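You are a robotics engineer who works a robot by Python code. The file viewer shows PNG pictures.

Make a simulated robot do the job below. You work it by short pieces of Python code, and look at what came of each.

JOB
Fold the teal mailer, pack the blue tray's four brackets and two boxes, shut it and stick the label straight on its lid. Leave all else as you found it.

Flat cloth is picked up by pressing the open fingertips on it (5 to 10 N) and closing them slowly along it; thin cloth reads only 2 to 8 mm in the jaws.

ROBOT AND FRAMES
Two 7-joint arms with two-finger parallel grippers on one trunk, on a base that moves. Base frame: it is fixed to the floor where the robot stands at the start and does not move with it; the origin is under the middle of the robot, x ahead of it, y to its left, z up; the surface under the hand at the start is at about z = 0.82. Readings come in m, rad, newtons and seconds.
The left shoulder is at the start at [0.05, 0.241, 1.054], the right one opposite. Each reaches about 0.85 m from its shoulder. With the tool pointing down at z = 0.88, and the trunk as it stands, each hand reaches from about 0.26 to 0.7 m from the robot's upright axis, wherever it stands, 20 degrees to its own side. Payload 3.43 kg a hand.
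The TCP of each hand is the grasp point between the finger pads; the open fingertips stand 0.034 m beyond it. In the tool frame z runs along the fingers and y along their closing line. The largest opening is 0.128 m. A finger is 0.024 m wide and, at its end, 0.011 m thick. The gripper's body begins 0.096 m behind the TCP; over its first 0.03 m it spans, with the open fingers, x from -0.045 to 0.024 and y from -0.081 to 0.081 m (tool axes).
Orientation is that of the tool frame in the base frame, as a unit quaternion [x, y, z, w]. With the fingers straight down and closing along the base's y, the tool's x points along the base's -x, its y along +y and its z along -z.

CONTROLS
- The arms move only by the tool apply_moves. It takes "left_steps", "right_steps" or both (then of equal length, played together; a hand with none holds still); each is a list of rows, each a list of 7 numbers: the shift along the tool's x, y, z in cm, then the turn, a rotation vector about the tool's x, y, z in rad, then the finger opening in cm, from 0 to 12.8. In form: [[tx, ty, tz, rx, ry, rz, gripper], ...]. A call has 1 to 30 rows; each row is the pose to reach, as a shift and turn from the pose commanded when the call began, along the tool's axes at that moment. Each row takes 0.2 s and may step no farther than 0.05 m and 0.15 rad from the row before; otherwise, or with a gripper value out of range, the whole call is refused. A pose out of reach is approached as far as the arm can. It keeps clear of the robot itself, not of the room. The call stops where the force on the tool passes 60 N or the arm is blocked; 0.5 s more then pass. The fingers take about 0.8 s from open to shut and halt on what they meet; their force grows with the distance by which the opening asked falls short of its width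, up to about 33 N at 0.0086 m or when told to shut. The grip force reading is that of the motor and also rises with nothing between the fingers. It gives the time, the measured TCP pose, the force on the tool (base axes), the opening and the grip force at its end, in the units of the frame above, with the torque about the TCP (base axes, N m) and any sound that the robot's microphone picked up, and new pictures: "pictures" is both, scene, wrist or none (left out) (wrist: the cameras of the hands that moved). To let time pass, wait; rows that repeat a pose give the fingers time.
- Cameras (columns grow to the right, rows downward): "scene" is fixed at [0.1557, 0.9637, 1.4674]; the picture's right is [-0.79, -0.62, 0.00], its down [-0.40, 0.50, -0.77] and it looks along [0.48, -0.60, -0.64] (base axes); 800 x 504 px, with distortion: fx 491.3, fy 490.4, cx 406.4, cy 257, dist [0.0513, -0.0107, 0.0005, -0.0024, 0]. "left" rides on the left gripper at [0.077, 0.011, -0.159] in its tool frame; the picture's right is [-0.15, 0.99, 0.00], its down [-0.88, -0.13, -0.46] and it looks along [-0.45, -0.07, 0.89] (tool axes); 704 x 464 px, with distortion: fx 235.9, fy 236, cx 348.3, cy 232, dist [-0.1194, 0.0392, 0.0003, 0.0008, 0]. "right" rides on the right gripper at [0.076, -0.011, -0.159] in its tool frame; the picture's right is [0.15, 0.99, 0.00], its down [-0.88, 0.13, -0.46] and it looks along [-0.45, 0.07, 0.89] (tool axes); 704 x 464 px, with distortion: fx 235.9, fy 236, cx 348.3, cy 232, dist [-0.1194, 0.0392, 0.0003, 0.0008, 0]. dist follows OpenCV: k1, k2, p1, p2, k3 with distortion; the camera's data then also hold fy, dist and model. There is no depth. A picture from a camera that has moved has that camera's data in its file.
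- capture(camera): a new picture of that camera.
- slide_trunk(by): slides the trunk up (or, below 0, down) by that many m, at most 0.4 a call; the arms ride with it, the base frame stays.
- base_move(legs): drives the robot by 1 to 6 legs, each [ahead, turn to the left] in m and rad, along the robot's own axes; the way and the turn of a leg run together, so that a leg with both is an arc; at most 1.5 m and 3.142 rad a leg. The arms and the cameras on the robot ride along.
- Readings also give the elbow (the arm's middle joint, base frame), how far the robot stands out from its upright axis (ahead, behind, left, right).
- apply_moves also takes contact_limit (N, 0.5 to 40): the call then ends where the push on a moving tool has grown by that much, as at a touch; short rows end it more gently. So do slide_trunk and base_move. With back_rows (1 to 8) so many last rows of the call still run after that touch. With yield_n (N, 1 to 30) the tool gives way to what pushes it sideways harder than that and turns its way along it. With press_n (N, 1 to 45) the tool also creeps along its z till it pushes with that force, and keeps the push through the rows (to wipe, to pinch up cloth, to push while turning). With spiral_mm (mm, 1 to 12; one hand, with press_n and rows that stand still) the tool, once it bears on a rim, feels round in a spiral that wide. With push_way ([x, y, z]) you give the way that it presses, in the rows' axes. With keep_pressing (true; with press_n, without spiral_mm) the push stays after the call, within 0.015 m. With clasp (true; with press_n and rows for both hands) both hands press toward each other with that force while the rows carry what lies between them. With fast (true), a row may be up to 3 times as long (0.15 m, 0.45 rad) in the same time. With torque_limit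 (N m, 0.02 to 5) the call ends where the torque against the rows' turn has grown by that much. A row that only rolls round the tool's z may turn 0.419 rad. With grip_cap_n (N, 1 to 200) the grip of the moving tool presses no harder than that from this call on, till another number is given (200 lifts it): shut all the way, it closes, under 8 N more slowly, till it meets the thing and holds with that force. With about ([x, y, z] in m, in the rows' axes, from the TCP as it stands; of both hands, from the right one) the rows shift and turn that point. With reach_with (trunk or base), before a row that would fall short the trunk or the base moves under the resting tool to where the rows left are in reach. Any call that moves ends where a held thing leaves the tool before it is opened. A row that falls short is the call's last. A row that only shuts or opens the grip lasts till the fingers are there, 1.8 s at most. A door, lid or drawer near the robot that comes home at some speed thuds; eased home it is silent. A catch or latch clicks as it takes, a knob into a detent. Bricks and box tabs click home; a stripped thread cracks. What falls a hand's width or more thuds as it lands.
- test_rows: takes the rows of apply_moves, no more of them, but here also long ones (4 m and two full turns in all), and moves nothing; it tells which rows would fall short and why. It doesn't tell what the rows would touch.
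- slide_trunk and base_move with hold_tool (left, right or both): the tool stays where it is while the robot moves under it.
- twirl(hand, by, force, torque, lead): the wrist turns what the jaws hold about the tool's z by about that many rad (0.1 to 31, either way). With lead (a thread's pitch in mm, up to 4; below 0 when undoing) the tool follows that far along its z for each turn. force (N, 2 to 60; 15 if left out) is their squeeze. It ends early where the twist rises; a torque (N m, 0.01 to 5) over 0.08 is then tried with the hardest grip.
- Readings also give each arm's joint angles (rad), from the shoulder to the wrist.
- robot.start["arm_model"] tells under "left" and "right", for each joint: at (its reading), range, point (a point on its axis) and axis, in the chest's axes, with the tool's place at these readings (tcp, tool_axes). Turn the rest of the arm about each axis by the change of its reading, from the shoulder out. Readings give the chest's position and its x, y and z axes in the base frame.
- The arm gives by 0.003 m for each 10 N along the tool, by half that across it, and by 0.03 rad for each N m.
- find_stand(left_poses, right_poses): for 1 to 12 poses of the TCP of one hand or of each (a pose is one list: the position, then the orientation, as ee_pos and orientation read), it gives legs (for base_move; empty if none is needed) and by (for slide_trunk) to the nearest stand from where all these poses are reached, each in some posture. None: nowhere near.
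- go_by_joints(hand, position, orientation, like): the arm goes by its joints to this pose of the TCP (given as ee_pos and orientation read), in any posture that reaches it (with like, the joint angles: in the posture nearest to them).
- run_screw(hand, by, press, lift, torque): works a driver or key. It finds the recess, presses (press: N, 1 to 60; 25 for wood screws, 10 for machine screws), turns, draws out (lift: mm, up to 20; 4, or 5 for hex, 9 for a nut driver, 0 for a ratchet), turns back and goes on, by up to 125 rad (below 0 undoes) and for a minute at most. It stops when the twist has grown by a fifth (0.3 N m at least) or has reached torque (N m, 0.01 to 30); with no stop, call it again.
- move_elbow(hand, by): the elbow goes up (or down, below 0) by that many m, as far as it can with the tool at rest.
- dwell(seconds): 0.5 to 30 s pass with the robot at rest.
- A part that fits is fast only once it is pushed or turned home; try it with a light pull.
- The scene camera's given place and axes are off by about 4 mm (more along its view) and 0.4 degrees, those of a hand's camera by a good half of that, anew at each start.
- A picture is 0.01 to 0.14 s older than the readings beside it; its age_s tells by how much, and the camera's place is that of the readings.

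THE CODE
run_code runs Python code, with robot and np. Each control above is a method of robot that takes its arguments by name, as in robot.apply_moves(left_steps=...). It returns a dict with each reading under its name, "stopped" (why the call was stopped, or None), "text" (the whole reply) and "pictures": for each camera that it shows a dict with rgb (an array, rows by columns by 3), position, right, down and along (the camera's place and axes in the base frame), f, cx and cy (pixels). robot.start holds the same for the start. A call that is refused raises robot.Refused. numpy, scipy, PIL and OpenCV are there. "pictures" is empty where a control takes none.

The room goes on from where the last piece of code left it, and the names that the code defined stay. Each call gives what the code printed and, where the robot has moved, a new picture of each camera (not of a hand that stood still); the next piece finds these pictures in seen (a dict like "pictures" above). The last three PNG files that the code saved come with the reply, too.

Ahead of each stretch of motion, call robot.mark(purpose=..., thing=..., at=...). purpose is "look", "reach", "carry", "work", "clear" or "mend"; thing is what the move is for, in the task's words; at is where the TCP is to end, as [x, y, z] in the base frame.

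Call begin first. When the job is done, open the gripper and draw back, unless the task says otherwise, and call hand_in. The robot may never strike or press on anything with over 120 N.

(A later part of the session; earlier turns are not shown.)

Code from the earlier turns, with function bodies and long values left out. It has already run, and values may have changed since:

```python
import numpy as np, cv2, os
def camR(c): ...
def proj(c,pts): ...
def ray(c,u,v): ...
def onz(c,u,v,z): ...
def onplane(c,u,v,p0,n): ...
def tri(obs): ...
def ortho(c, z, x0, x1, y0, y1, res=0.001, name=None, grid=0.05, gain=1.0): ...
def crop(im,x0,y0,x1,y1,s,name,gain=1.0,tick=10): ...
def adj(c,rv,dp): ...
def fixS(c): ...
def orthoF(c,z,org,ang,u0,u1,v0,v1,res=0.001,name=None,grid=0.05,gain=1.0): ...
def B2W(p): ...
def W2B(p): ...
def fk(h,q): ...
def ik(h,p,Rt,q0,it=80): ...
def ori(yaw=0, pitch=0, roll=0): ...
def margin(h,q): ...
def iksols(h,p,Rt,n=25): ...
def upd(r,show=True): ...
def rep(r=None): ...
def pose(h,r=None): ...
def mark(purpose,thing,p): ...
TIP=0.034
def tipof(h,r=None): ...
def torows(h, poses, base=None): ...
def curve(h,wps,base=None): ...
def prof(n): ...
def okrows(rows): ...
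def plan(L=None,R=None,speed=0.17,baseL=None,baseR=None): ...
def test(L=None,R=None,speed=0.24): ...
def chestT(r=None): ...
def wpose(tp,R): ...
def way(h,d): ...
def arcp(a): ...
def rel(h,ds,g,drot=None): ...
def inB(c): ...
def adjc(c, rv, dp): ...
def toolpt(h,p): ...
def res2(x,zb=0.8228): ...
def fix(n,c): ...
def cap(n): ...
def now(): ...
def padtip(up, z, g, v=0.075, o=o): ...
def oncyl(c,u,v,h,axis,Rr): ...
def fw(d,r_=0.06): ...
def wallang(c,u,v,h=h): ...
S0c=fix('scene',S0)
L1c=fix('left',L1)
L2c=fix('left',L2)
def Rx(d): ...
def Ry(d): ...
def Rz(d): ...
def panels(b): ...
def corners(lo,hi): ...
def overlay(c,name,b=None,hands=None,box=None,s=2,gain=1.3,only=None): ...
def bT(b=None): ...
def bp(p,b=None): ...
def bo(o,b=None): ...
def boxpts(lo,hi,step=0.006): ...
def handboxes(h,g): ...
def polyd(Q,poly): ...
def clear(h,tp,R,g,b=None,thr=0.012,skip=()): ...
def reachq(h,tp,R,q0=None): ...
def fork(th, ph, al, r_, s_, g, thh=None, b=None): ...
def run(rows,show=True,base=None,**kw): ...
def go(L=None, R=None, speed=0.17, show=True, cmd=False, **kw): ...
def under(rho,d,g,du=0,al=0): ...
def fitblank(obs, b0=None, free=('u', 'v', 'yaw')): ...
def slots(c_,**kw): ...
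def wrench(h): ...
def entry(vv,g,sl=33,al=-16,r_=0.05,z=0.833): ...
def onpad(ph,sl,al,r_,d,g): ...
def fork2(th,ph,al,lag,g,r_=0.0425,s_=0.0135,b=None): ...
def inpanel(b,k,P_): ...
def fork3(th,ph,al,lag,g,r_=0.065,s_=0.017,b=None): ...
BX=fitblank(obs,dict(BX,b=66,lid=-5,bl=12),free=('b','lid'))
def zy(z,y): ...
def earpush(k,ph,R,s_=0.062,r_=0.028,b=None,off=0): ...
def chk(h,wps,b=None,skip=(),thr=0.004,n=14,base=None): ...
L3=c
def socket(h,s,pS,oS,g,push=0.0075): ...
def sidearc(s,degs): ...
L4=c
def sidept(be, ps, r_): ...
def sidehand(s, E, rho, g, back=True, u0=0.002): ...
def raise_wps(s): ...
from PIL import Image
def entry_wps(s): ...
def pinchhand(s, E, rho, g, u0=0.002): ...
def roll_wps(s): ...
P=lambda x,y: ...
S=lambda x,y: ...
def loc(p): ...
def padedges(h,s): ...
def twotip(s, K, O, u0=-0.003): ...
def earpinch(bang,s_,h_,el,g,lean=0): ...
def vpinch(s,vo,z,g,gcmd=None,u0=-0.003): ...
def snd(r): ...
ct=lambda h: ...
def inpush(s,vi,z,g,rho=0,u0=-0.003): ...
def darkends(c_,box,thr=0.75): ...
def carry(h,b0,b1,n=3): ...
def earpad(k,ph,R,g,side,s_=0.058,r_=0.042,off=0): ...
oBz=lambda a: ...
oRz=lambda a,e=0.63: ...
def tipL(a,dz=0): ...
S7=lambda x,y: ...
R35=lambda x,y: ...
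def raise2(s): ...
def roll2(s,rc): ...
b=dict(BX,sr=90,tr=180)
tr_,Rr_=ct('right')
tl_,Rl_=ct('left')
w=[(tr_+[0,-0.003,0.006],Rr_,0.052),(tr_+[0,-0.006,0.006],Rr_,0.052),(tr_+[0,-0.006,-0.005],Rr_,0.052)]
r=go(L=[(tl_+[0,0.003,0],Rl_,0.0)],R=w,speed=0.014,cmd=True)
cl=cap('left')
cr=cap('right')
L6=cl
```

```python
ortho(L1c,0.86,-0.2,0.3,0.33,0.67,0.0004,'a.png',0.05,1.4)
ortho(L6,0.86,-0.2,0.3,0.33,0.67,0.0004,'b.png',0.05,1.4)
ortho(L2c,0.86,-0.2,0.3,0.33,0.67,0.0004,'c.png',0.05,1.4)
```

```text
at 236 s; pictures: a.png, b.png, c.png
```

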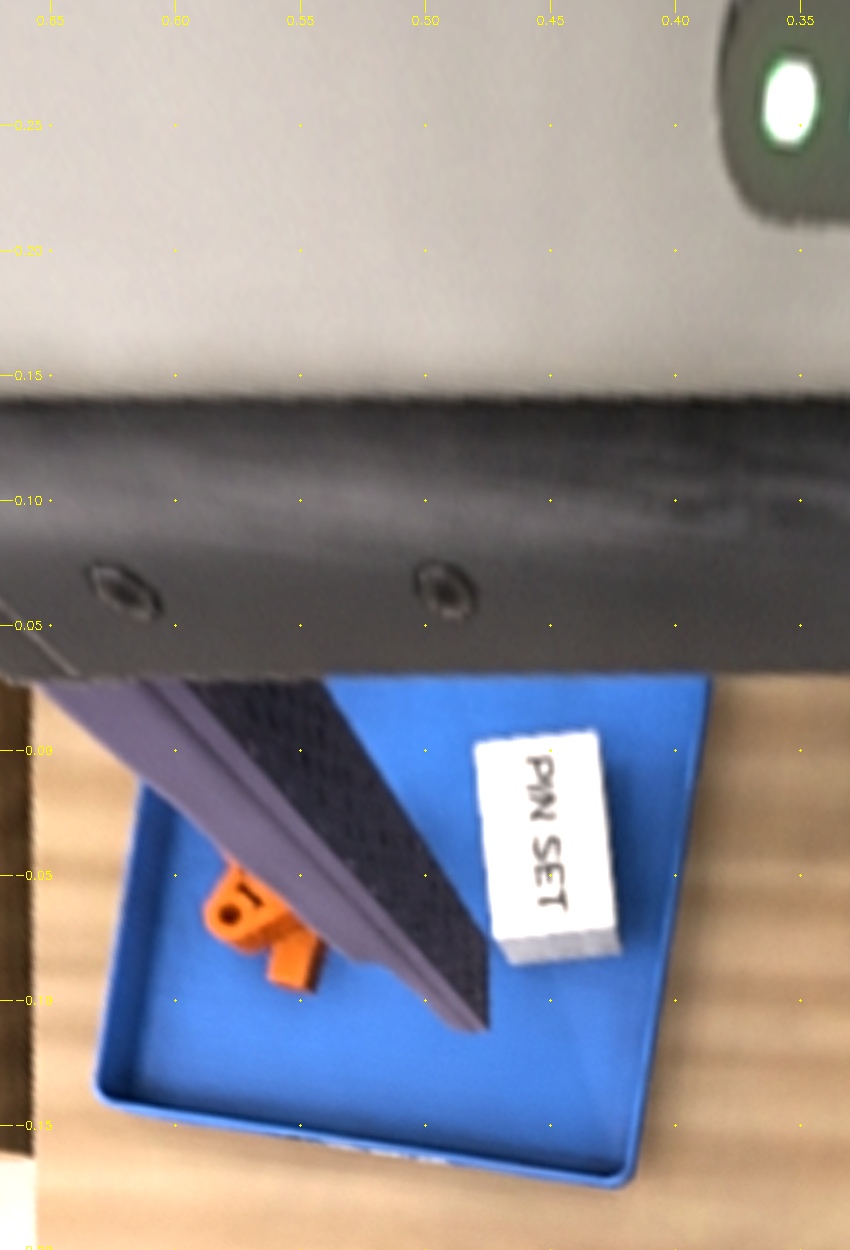

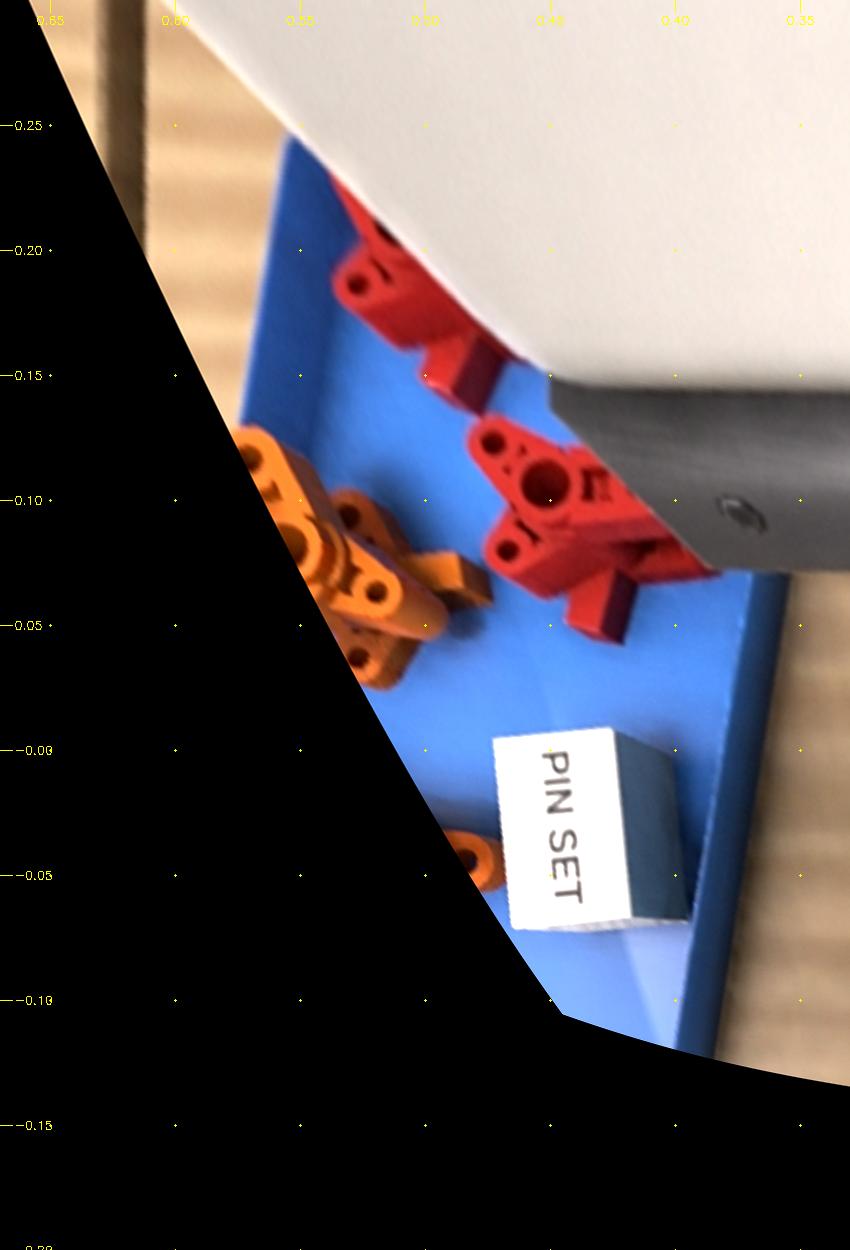

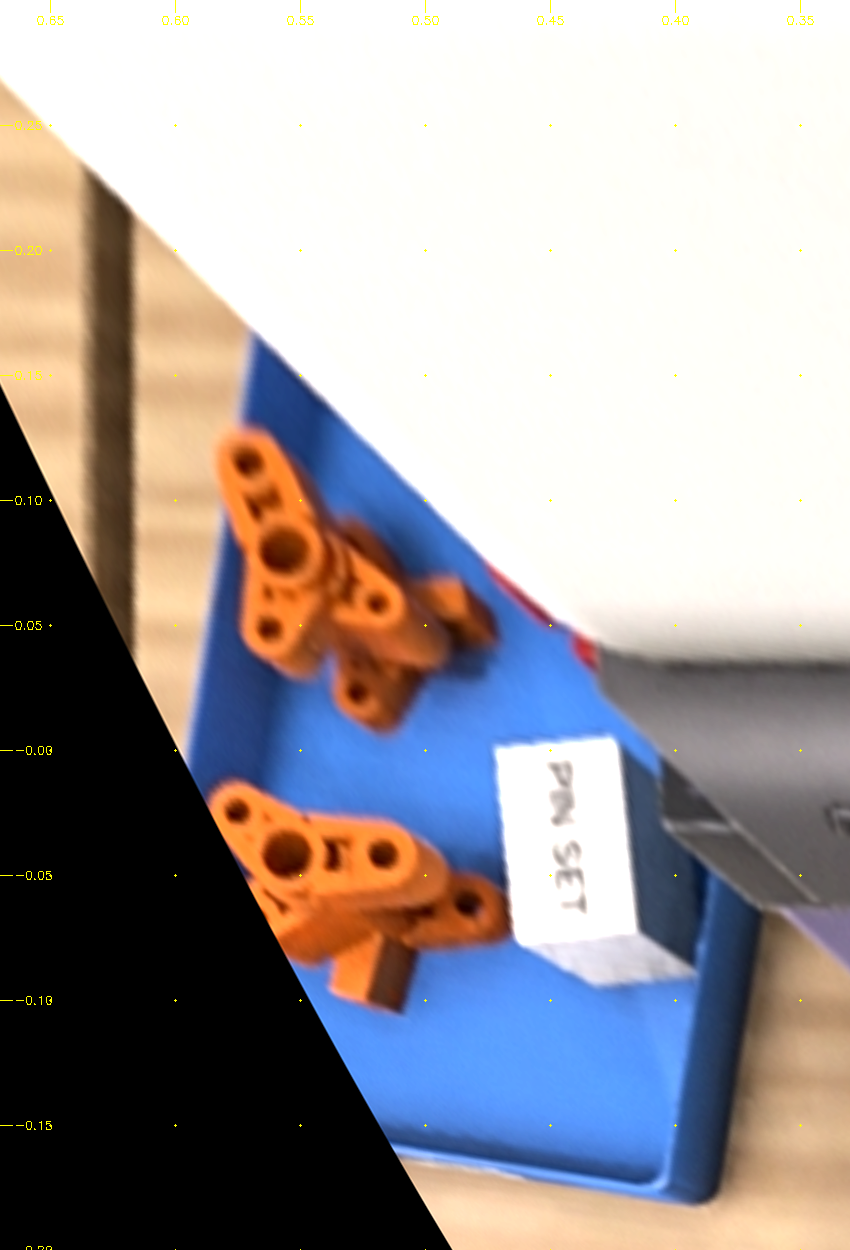

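```python
pl,Rl_=pose('left'); tl_=tipof('left'); pr,Rr_=pose('right'); tr_=tipof('right')
r=go(L=[(tl_+[0,0.0,0.0],ori(-0.5,0,0),0.0)],R=[(tr_+[0,0.006,0.002],Rr_,0.052)],speed=0.05,cmd=True,show=False)
tl_=tipof('left'); tr_=tipof('right')
oP=ori(5.9,0,0)
wL=[(tl_+[0,0,0.004],ori(0,0,0),0.026),(tl_+[0,0,0.06],ori(0,0,0),0.035),(np.array([-0.015,0.27,0.945]),ori(1,0,0),0.045),(np.array([-0.022,0.42,0.95]),ori(5,0,0),0.066),(np.array([-0.022,0.454,0.925]),oP,0.07)]
wR=[(tr_+[0,0.004,0.012],ori(0,0,-3),0.052),(tr_+[-0.005,0.004,0.075],ori(0,0,0),0.05),(np.array([-0.02,-0.14,0.975]),ori(0,0,5),0.03),(np.array([-0.03,-0.22,0.985]),ori(0,0,10),0.0)]
test(L=wL,R=wR)
mark('clear','teal mailer',wL[0][0]+[0,0,TIP])
r=go(L=wL[:1],R=wR[:1],speed=0.04,show=False)
mark('reach','PIN SET box',wL[-1][0]+[0,0,TIP])
r=go(L=wL[1:],R=wR[1:],speed=0.2,cmd=True); snd(r)
cs=cap('scene'); cl=cap('left'); cr=cap('right'); L7=cl; S7c=cs; R7=cr
ortho(cl,0.856,-0.2,0.3,0.33,0.67,0.0004,'a.png',0.05,1.3)
overlay(cs,'s.png',dict(BX,sr=90,tr=180),None,box=(230,80,560,430),s=3,only=('base','lid','sl','sr','f'))
```

```text
every row is in reach
t 240.5 stopped: None
 l tcp[-0.0194  0.4542  0.9592] tip[-0.0196  0.4541  0.9252] z[-0.006 -0.004 -1.   ] y[-0.102  0.995 -0.003] F[-1.1 -0.1  0.1] gap 0.073 gf 0.1 q[ 1.86  1.17 -1.54  1.46  1.66 -1.88  0.41]
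 r tcp[-0.0316 -0.227   1.0187] tip[-0.0315 -0.221   0.9852] z[ 0.003  0.176 -0.984] y[-0.002  0.984  0.176] F[0.5 0.1 0.3] gap 0.0 gf 26.0 q[ 2.07  0.88 -1.65  1.67 -1.1   1.71 -2.3 ]
 >> left joints allow a turn about the tool's z of: [3.316, -2.618] | right joints allow a turn about the tool's z of: [5.585, -0.698]
['t: 240.5']
at 241 s; pictures: scene, right, left, a.png, s.png
```

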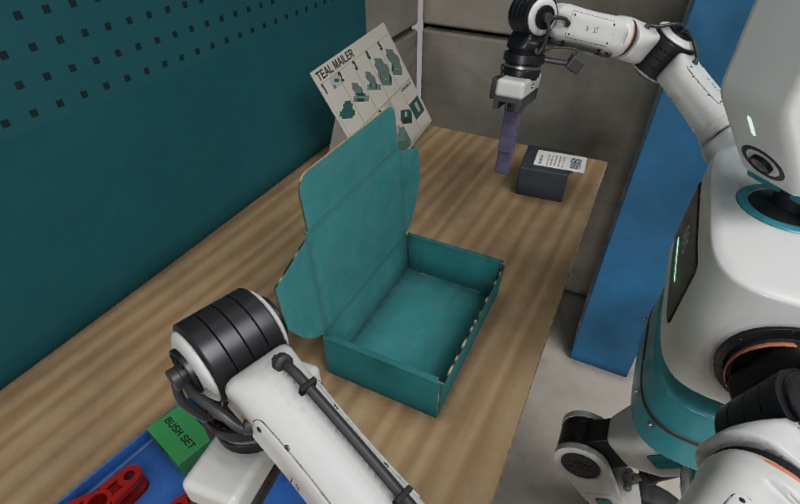

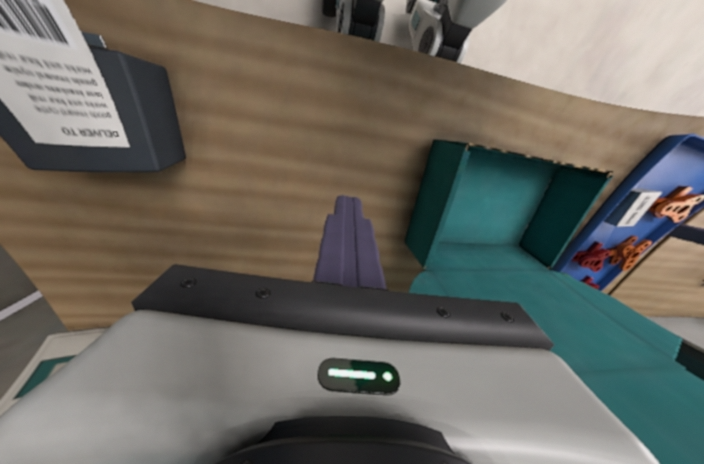

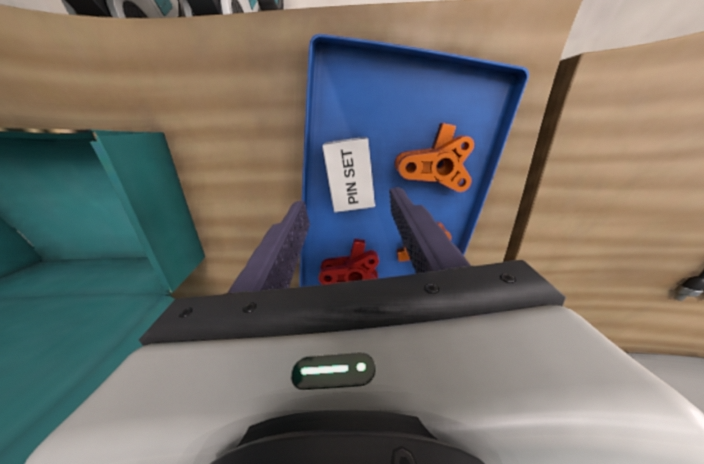

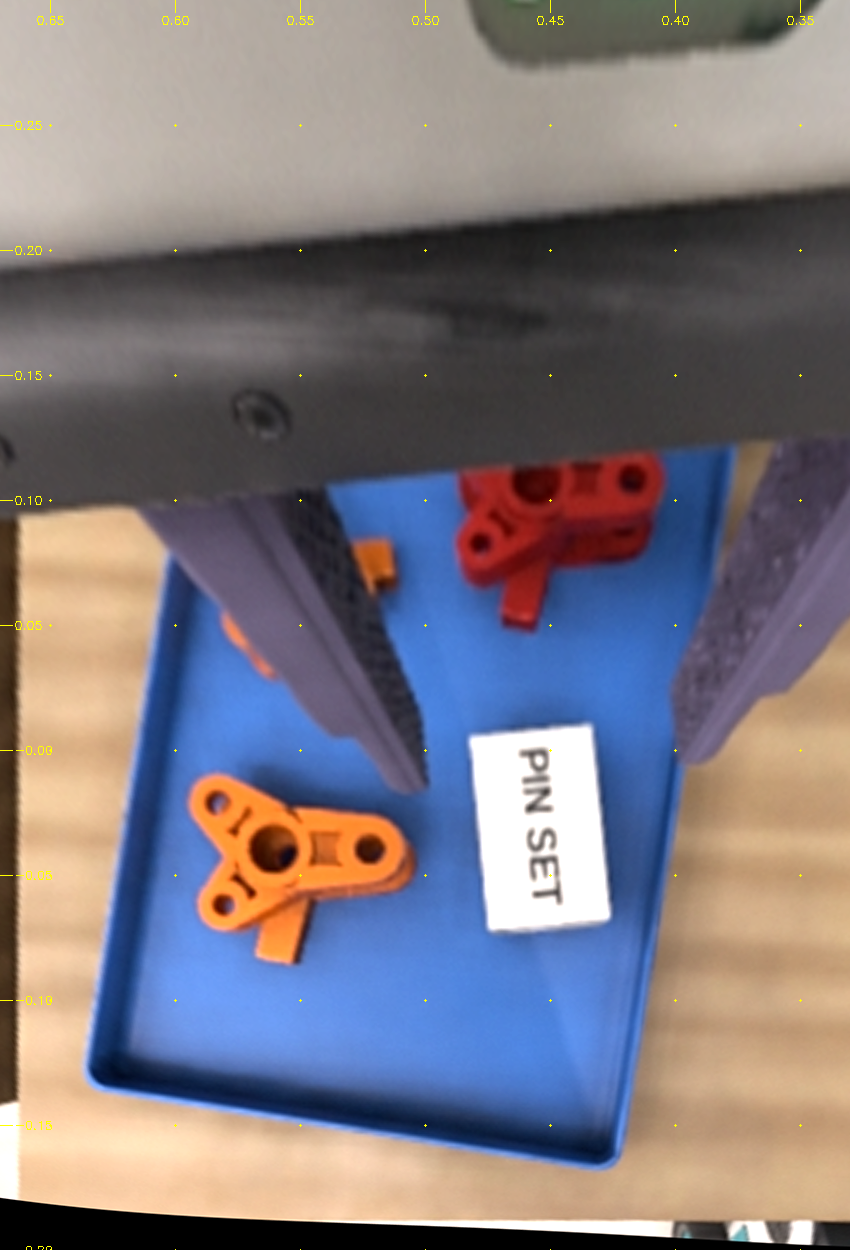

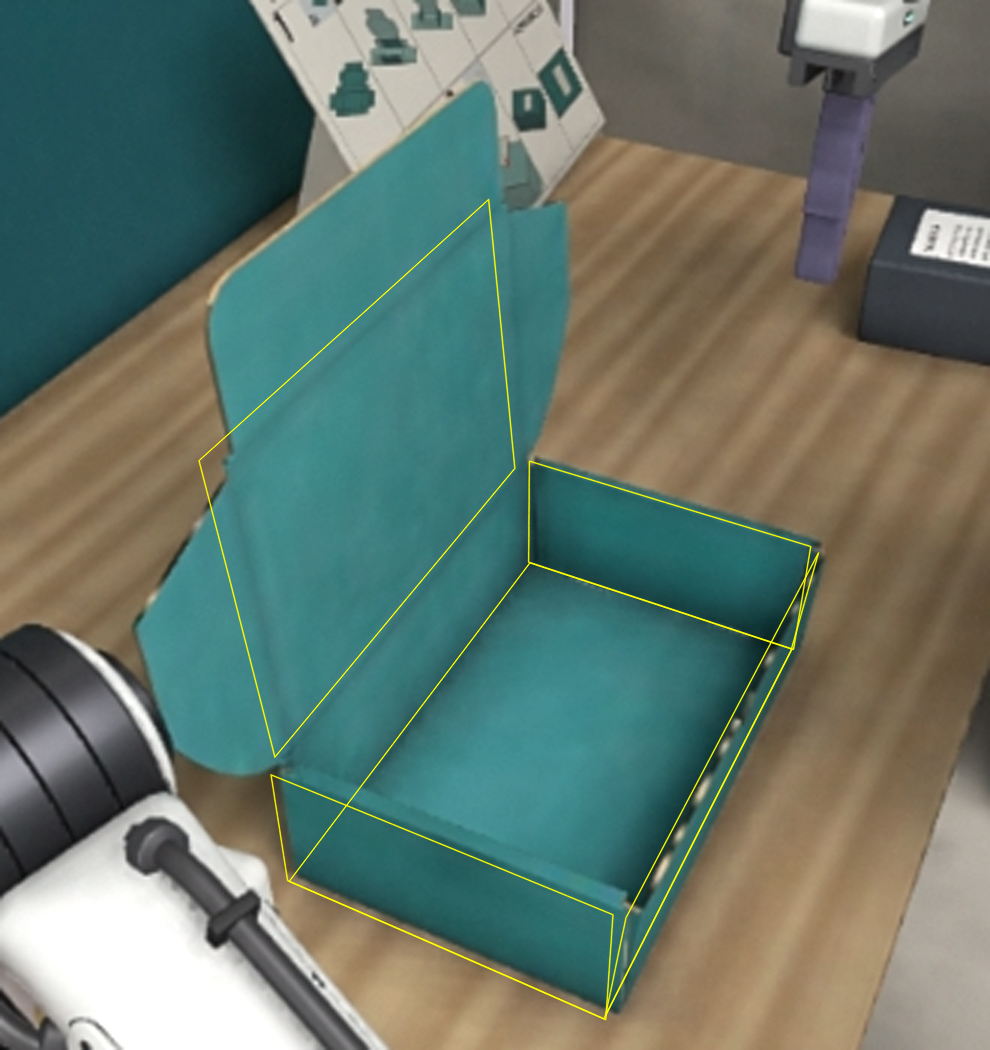

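```python
BX.update(sr=90,tr=180,fr=90,br=90)
S3=lambda x,y:(230+x/3-0.33,80+y/3-0.33)
crop(cl['rgb'],0,110,220,310,5,'l.png',1.6)
crop(cl['rgb'],300,100,500,300,6,'a.png',1.4)
crop(cr['rgb'],390,120,630,290,5,'r.png',1.6)
for nm,o in dict(flb=[(cs,*S3(619,1011)),(cl,163.5,132.5)],blb=[(cs,*S3(292,877)),(cl,204,260)],frb=[(cr,433,140)],brb=[(cr,404.5,240)]).items():
    print(nm,[np.round(onz(c_,x,y,0.82),4) for c_,x,y in o])
```

```text
flb [array([-0.0933,  0.219 ,  0.82  ]), array([-0.0931,  0.2234,  0.82  ])]
blb [array([0.0935, 0.2218, 0.82  ]), array([0.0959, 0.2181, 0.82  ])]
frb [array([-0.0924, -0.0628,  0.82  ])]
brb [array([ 0.0891, -0.0636,  0.82  ])]
at 241 s; pictures: l.png, a.png, r.png
```

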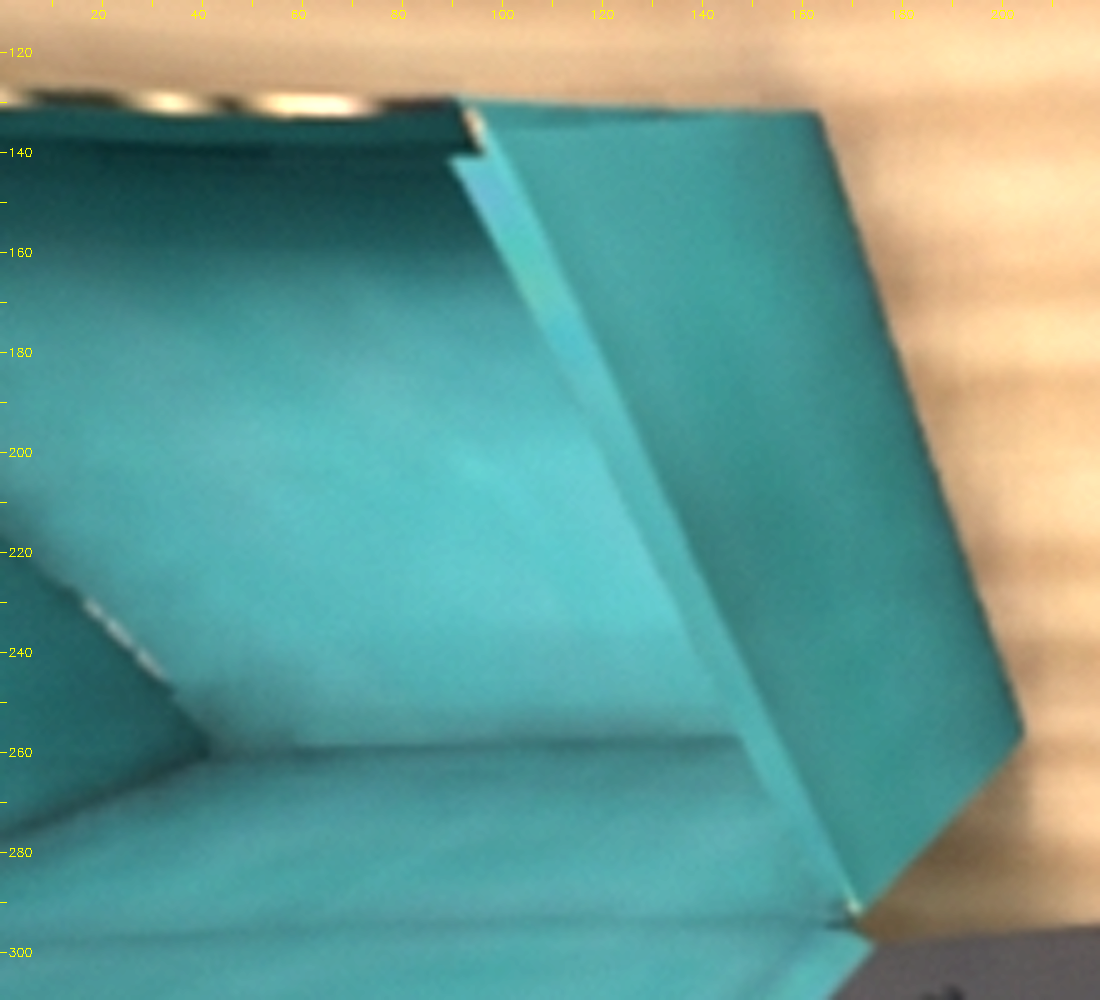

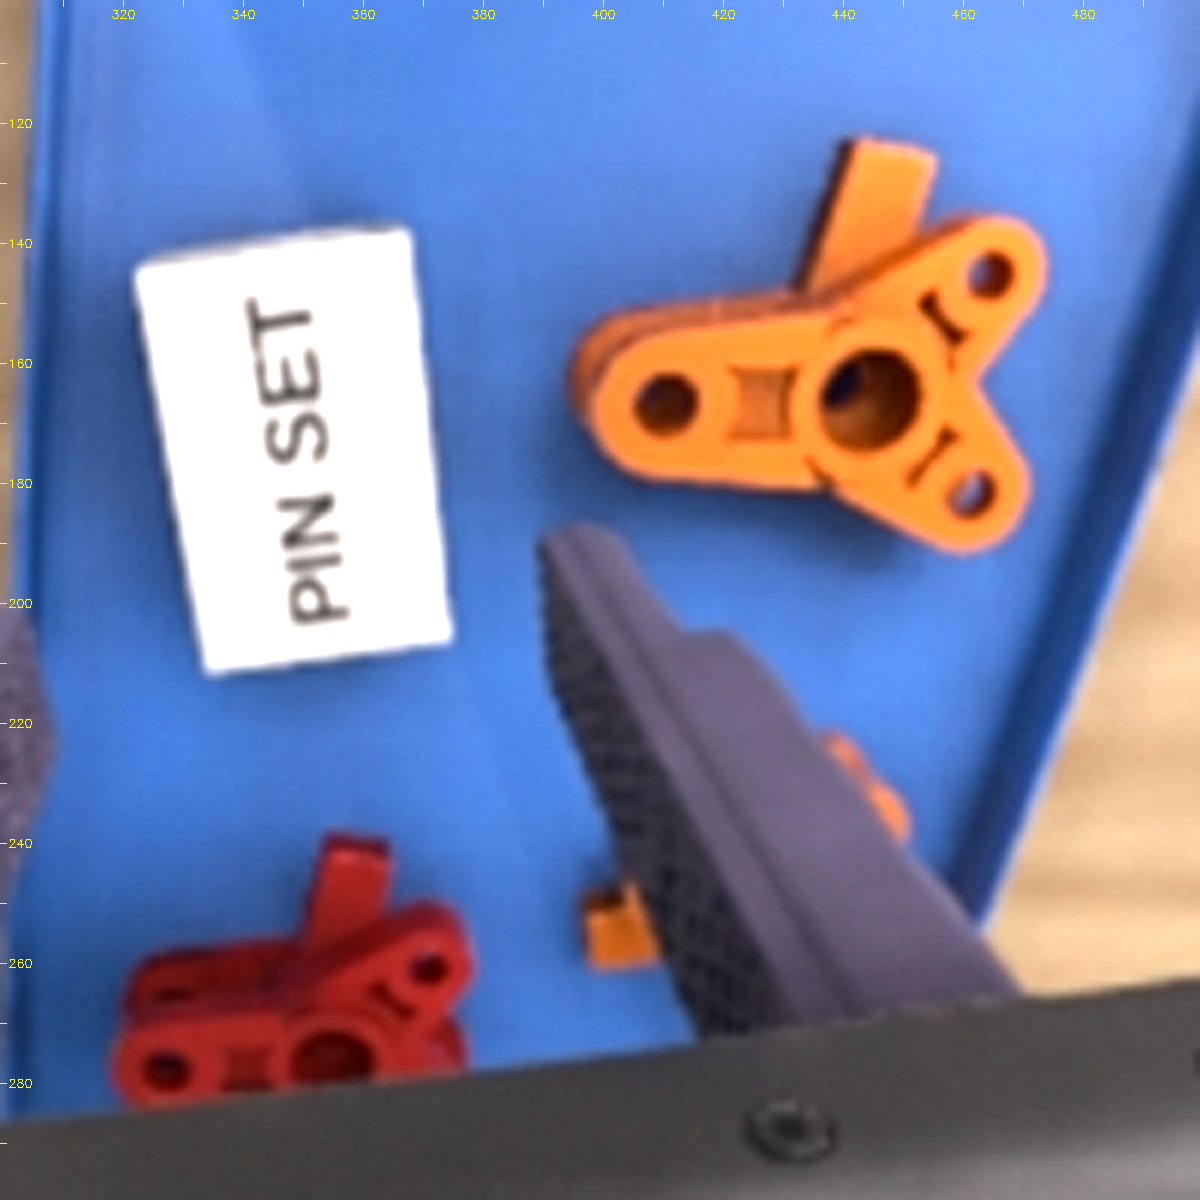

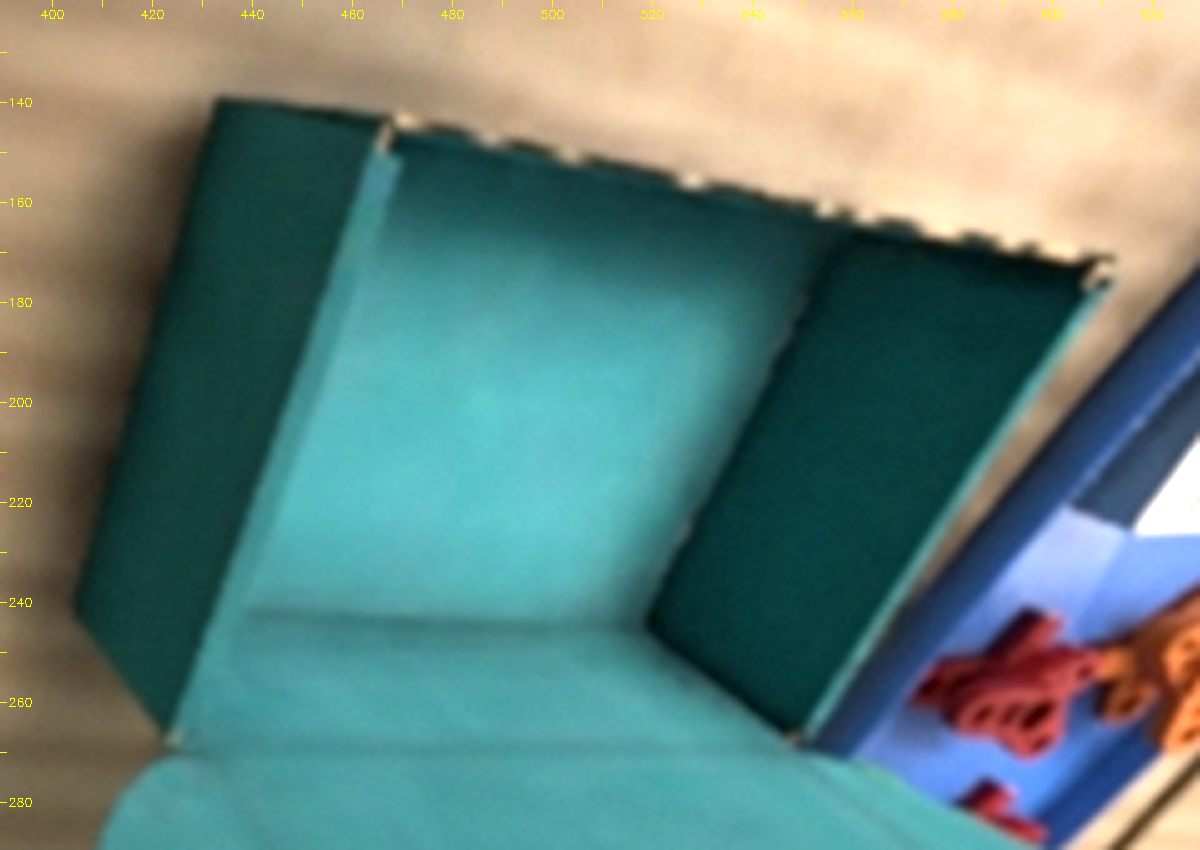

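```python
BX.update(u=-0.001,v=0.0795,yaw=-0.1,b=86,f=85.5)
from scipy.optimize import minimize
def caps(a,b,ra,rb,n=5): return [(*(np.array(a)+(np.array(b)-a)*t),ra+(rb-ra)*t) for t in np.linspace(0,1,n)]
BRK=np.array(caps((0,0),(0.039,0),0.016,0.013,6)+caps((0,0),(-0.0224,0.018),0.014,0.011,4)+caps((0,0),(-0.0196,-0.0224),0.014,0.011,4)+caps((-0.001,-0.01),(-0.002,-0.04),0.009,0.0095,5))
def rectc(a,b,r=0.004):
    xs=np.linspace(-a+r,a-r,max(2,int(2*a/0.005))); ys=np.linspace(-b+r,b-r,max(2,int(2*b/0.005)))
    return np.array([(x,y,r) for x in xs for y in (ys[0],ys[-1])]+[(x,y,r) for y in ys for x in (xs[0],xs[-1])]+[(0,0,b)])
CTN=rectc(0.040,0.025)
def place(C,p): 
    c,s=np.cos(p[2]),np.sin(p[2]); return np.c_[p[0]+c*C[:,0]-s*C[:,1],p[1]+s*C[:,0]+c*C[:,1],C[:,2]]
def fing(cx,cy,hw,ax,ext=0.0):
    out=[]
    for k in(1,-1):
        F=rectc(0.012+ext/2,0.007); F=F+[-ext/2,k*(hw+0.003+0.007),0]; out.append(F)
    return place(np.vstack(out),(cx,cy,ax))
names=['PIN','BUSH','R1','R2','O2','O1']
SH=[CTN,CTN,BRK,BRK,BRK,BRK]
FG=[fing(0,0,0.025,0),fing(0,0,0.025,0,0.012),fing(0.028,0,0.014,0),fing(-0.002,-0.044,0.008,np.pi/2,0.012),fing(0.028,0,0.014,0,0.006),fing(0.028,0,0.014,0)]
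def dist(A,B): return (np.hypot(A[:,None,0]-B[None,:,0],A[:,None,1]-B[None,:,1])-A[:,None,2]-B[None,:,2]).min()
def gaps(x):
    P_=x.reshape(6,3); S_=[place(SH[i],P_[i]) for i in range(6)]; F_=[place(FG[i],P_[i]) for i in range(6)]; g=[]
    for i in range(6):
        A=S_[i]; g+=[0.0905-(A[:,0]+A[:,2]).max(),0.0905+(A[:,0]-A[:,2]).min()-0.006,0.1346-(A[:,1]+A[:,2]).max()-0.006,0.1346+(A[:,1]-A[:,2]).min()-0.006]
        A=F_[i]; g+=[0.0905-(A[:,0]+A[:,2]).max(),0.0905+(A[:,0]-A[:,2]).min(),0.1346-(A[:,1]+A[:,2]).max(),0.1346+(A[:,1]-A[:,2]).min()]
        for j in range(i): g+=[dist(S_[i],S_[j]),dist(F_[i],S_[j])+0.001]
    return np.array(g)
r_=np.radians
best=None; rng=np.random.default_rng(0)
for trial in range(14):
    a1=rng.choice([-90,-90,0,180]); a2=rng.choice([-90,-90,0,180])
    x0=np.array([[-0.036,-0.085,0],[0.045,-0.085,0],[-0.035,0.085,r_(a1)],[0.055,0,r_(-90)],[0.035,0.088,0],[-0.033,0,r_(a2)]])+rng.normal(0,[0.003,0.003,0.1],(6,3))
    lo=x0.copy(); hi=x0.copy(); lo[:,:2]-=0.04; hi[:,:2]+=0.04
    for i,(a,b) in enumerate(((-12,12),(-12,12),(a1-40,a1+40),(-115,-65),(-25,30),(a2-40,a2+40))): lo[i,2]=r_(a); hi[i,2]=r_(b)
    sc=np.tile([100,100,3],6)
    s=minimize(lambda z:-z[-1],np.r_[np.clip(x0,lo,hi).ravel()*sc,0],constraints=[{'type':'ineq','fun':lambda z:100*gaps(z[:-1]/sc)-z[-1]}],bounds=list(zip(lo.ravel()*sc,hi.ravel()*sc))+[(-5,5)],method='SLSQP',options={'maxiter':40})
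    m=gaps(s.x[:-1]/sc).min(); print(a1,a2,round(m*1000,1),end=' | ')
    if best is None or m>best[0]: best=(m,s.x[:-1]/sc)
LAY=best[1].reshape(6,3); print(); print(np.round(LAY*[1,1,57.3],3))
im=np.full((560,820,3),255,np.uint8); T=lambda u,v:(int(410-v*2800),int(280-u*2800))
cv2.rectangle(im,T(0.0905,0.1346),T(-0.0905,-0.1346),(0,120,120),2)
for i in range(6):
    for C,col in ((place(SH[i],LAY[i]),(220,80,0)),(place(FG[i],LAY[i]),(120,120,255))):
        for u,v,rr in C: cv2.circle(im,T(u,v),int(rr*2800),col,-1 if col[0]>200 else 1)
    cv2.putText(im,names[i],T(*LAY[i,:2]),0,0.7,(0,0,0),2)
Image.fromarray(im).save('a.png')
```

```text
180 0 5.1 | -90 -90 5.1 | -90 180 5.1 | 180 180 5.1 | 0 180 5.1 | 0 180 5.1 | 180 180 5.1 | -90 180 5.1 | 180 0 5.1 | -90 180 5.1 | -90 -90 5.1 | -90 -90 5.1 | 0 180 5.1 | 0 180 5.1 | 
[[  -0.039   -0.085    0.   ]
 [   0.045   -0.087   -0.   ]
 [  -0.032    0.087 -107.536]
 [   0.054   -0.     -86.395]
 [   0.034    0.089  -14.743]
 [  -0.026   -0.001  172.322]]
at 241 s; pictures: a.png
```

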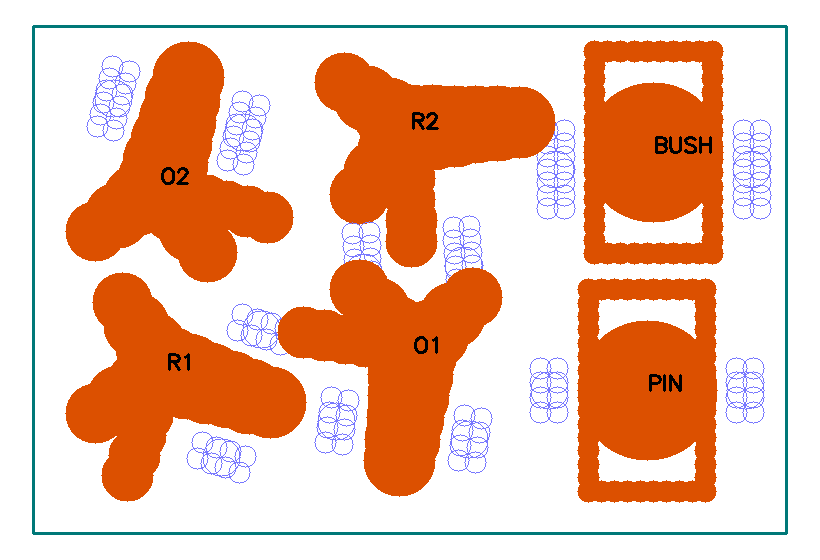

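```python
gP=np.array([-0.0303,0.4538,0.829]); oP=ori(5.2,0,0)
mark('reach','PIN SET box',gP+[0,0,TIP])
r=go(L=[(gP+[0.002,0,0.045],oP,0.067),(gP,oP,0.067)],speed=0.12,cmd=True)
def grip(h,g,cap_=None,n=1):
    kw={'grip_cap_n':cap_} if cap_ else {}
    return run({h:[[0,0,0,0,0,0,100*g]]*n},**kw)
r=grip('left',0.0,14)
pP=bp([-0.039,-0.085,0.829]); oQ=bo(ori(0,0,0))
if 0.044<r['left_finger_gap']<0.054:
    mark('carry','PIN SET box',pP+[0,0,TIP])
    w=[(gP+[0,-0.003,0.04],oP,0.0),(np.array([-0.031,0.38,0.93]),ori(4,0,0),0.0),(np.array([-0.034,0.22,0.945]),ori(2,0,0),0.0),(pP+[0.003,0.04,0.095],oQ,0.0),(pP+[0.001,0.003,0.05],oQ,0.0),(pP+[0,0,0.012],oQ,0.0)]
    r=go(L=w,speed=0.22,cmd=True); snd(r)
cs=cap('scene'); cl=cap('left')
overlay(cl,'l.png',BX,None,s=2,gain=1.5,only=('base','f','tr'))
```

```text
t 242.3 stopped: None
 l tcp[-0.0295  0.4529  0.8634] tip[-0.0294  0.453   0.8294] z[ 0.002  0.002 -1.   ] y[-0.093  0.996  0.002] F[-0.2  0.9  0. ] gap 0.0669 gf 0.0 q[ 1.67  1.26 -1.58  1.6   1.6  -1.65  0.43]
 r tcp[-0.0316 -0.227   1.0187] tip[-0.0315 -0.2209  0.9852] z[ 0.001  0.178 -0.984] y[-0.002  0.984  0.178] F[ 0.4 -0.8  0.7] gap 0.0 gf 26.2 q[ 2.07  0.88 -1.65  1.67 -1.1   1.71 -2.3 ]
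 >> left joints allow a turn about the tool's z of: [3.316, -2.443]
t 243.6 stopped: None
 l tcp[-0.0292  0.4531  0.8637] tip[-0.0294  0.453   0.8297] z[-0.004 -0.002 -1.   ] y[-0.093  0.996 -0.001] F[-0.4 -0.1 -0.1] gap 0.0496 gf 13.0 q[ 1.67  1.26 -1.58  1.6   1.61 -1.66  0.43]
 r tcp[-0.0316 -0.2269  1.0187] tip[-0.0315 -0.2209  0.9852] z[ 0.003  0.176 -0.984] y[-0.002  0.984  0.176] F[-0.1 -0.1 -0.6] gap 0.0 gf 25.9 q[ 2.07  0.88 -1.65  1.67 -1.1   1.71 -2.3 ]
 >> left joints allow a turn about the tool's z of: [3.316, -2.443]
t 247.0 stopped: None
 l tcp[-0.0393 -0.0065  0.8743] tip[-0.0394 -0.0065  0.8403] z[-0.004  0.    -1.   ] y[0.001 1.    0.   ] F[-0.1  0.4 -0.6] gap 0.0494 gf 12.3 q[ 1.74  0.18 -1.63  1.53  1.75 -1.55  1.34]
 r tcp[-0.0314 -0.2268  1.0188] tip[-0.0313 -0.2208  0.9853] z[ 0.003  0.176 -0.984] y[-0.002  0.984  0.176] F[ 0.3  0.1 -0.6] gap 0.0 gf 25.8 q[ 2.07  0.88 -1.65  1.66 -1.1   1.72 -2.3 ]
 >> left joints allow a turn about the tool's z of: [4.363, -1.745]
['t: 247.0']
at 247 s; pictures: scene, left, l.png
```

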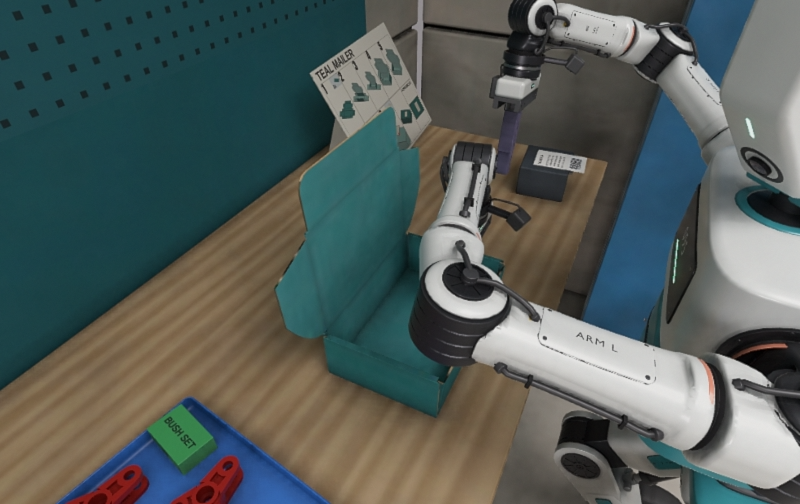

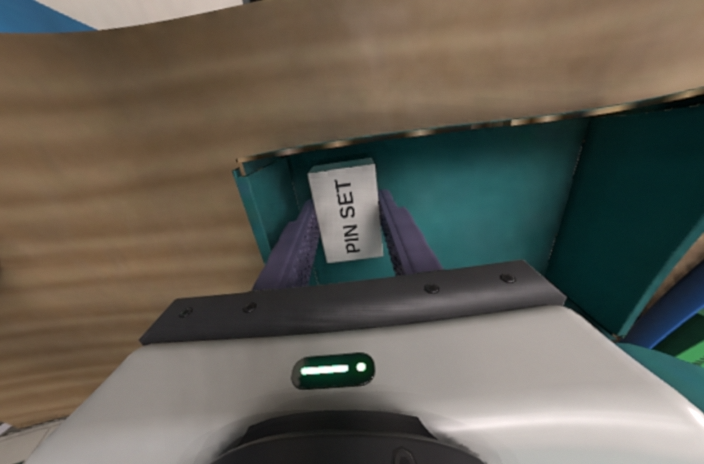

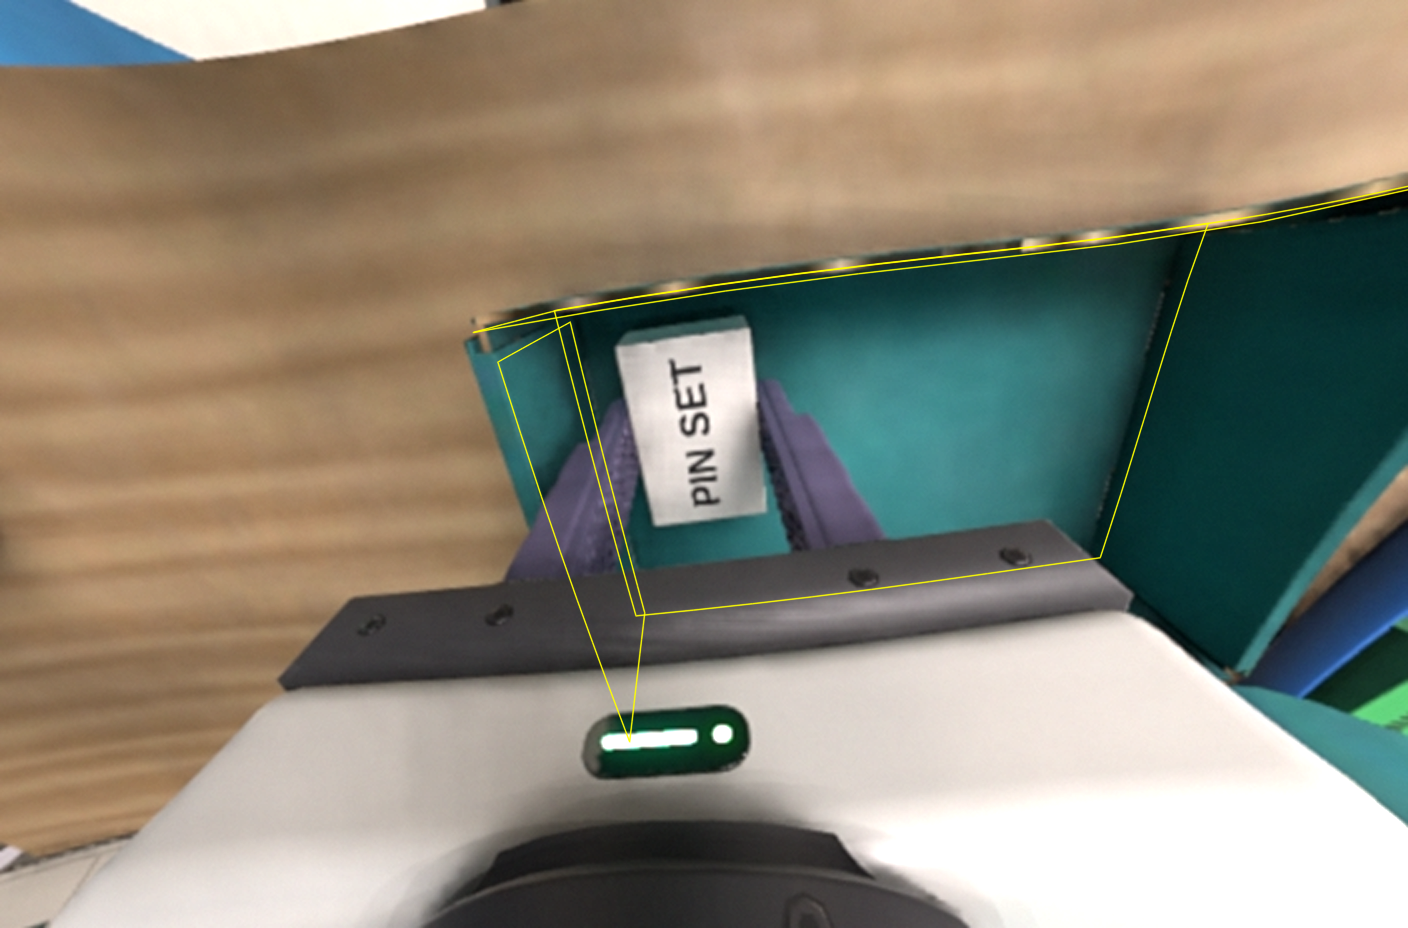

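```python
def setdown(p,R,gopen,lim=3):
    r=go(L=[(p+[0,0,-0.003],R,0.0)],speed=0.025,cmd=True,contact_limit=lim)
    return r
r=setdown(pP,oQ,0.056)
mark('clear','PIN SET box',pose('left')[0]+[0,0,0.1])
r=grip('left',0.057)
t_=tipof('left')
oU=Rz(-14.8)@ori(0,25,0); gU=np.array([0.2055,0.408,0.835])
w=[(t_+[0,0.001,0.035],oQ,0.057),(t_+[0,0.02,0.10],oQ,0.058),(np.array([-0.025,0.2,0.95]),ori(-2,5,0),0.06),(np.array([0.02,0.37,0.945]),Rz(-8)@ori(0,16,0),0.06),(np.array([0.13,0.422,0.925]),Rz(-14)@ori(0,24,0),0.06),(gU-0.06*oU[:,2],oU,0.06)]
chk('left',w,BX,thr=0.015,n=25); test(L=w+[(gU,oU,0.06)])
mark('reach','BUSH SET box',gU-TIP*oU[:,2])
r=go(L=w,speed=0.24); snd(r)
cs=cap('scene'); cl=cap('left'); L8=cl
ortho(cl,0.853,-0.05,0.3,0.33,0.67,0.00035,'a.png',0.05,1.3)
```

```text
t 248.6 stopped: stopped in row 5 (left hand): the force on the tool changed by as much as was asked; the commanded pose now lies on the row's line, as far along as the tool got
 l tcp[-0.0383 -0.0054  0.864 ] tip[-0.0385 -0.0054  0.83  ] z[-0.004  0.    -1.   ] y[0.001 1.    0.   ] F[0.2 0.3 0.7] gap 0.0494 gf 12.6 q[ 1.72  0.19 -1.64  1.54  1.73 -1.53  1.34]
 r tcp[-0.0314 -0.2268  1.0188] tip[-0.0314 -0.2207  0.9853] z[ 0.001  0.178 -0.984] y[-0.002  0.984  0.178] F[ 0.   0.  -0.7] gap 0.0 gf 25.8 q[ 2.07  0.88 -1.65  1.66 -1.1   1.72 -2.3 ]
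 >> left joints allow a turn about the tool's z of: [4.363, -2.094] | stopped in row 5 (left hand): the force on the tool changed by as much as was asked; the commanded pose now lies on the row's line, as far along as the tool got
t 249.2 stopped: None
 l tcp[-0.0384 -0.0052  0.8639] tip[-0.0386 -0.0052  0.8299] z[-0.004  0.    -1.   ] y[0.001 1.    0.   ] F[ 1.1 -0.4  0.4] gap 0.0565 gf 0.0 q[ 1.72  0.19 -1.64  1.54  1.73 -1.53  1.34]
 r tcp[-0.0314 -0.2268  1.0189] tip[-0.0313 -0.2208  0.9854] z[ 0.003  0.176 -0.984] y[-0.002  0.984  0.176] F[-0.5  0.2 -0.7] gap 0.0 gf 26.0 q[ 2.07  0.88 -1.65  1.66 -1.1   1.72 -2.3 ]
 >> left joints allow a turn about the tool's z of: [4.363, -2.094]
0.04 [-0.039 -0.005  0.856] ik 0.0 [('tip-1', 'tr', 9), ('fin-1', 'fr', 11), ('fin-1', 'sr', 13), ('fin-1', 'str', 6), ('fin-1', 'tr', 3)]
0.08 [-0.039 -0.002  0.884] ik 0.0 [('tip-1', 'str', 14), ('tip-1', 'tr', 11), ('fin-1', 'fr', 14), ('fin-1', 'str', 8), ('fin-1', 'tr', 6)]
every row is in reach
t 253.1 stopped: None
 l tcp[0.1674 0.4176 0.9194] tip[0.1814 0.4138 0.8886] z[ 0.409 -0.109 -0.906] y[0.261 0.965 0.002] F[-1.3 -0.4  0.2] gap 0.0598 gf 0.0 q[ 1.67  0.9  -1.49  1.08  1.59 -1.3  -0.09]
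 r tcp[-0.0314 -0.2269  1.0188] tip[-0.0313 -0.2209  0.9853] z[ 0.003  0.176 -0.984] y[-0.002  0.984  0.176] F[-0.1 -0.7 -0.5] gap 0.0 gf 25.7 q[ 2.07  0.88 -1.65  1.67 -1.1   1.71 -2.3 ]
 >> left joints allow a turn about the tool's z of: [2.793, -2.967]
['t: 253.1']
at 253 s; pictures: scene, left, a.png
```

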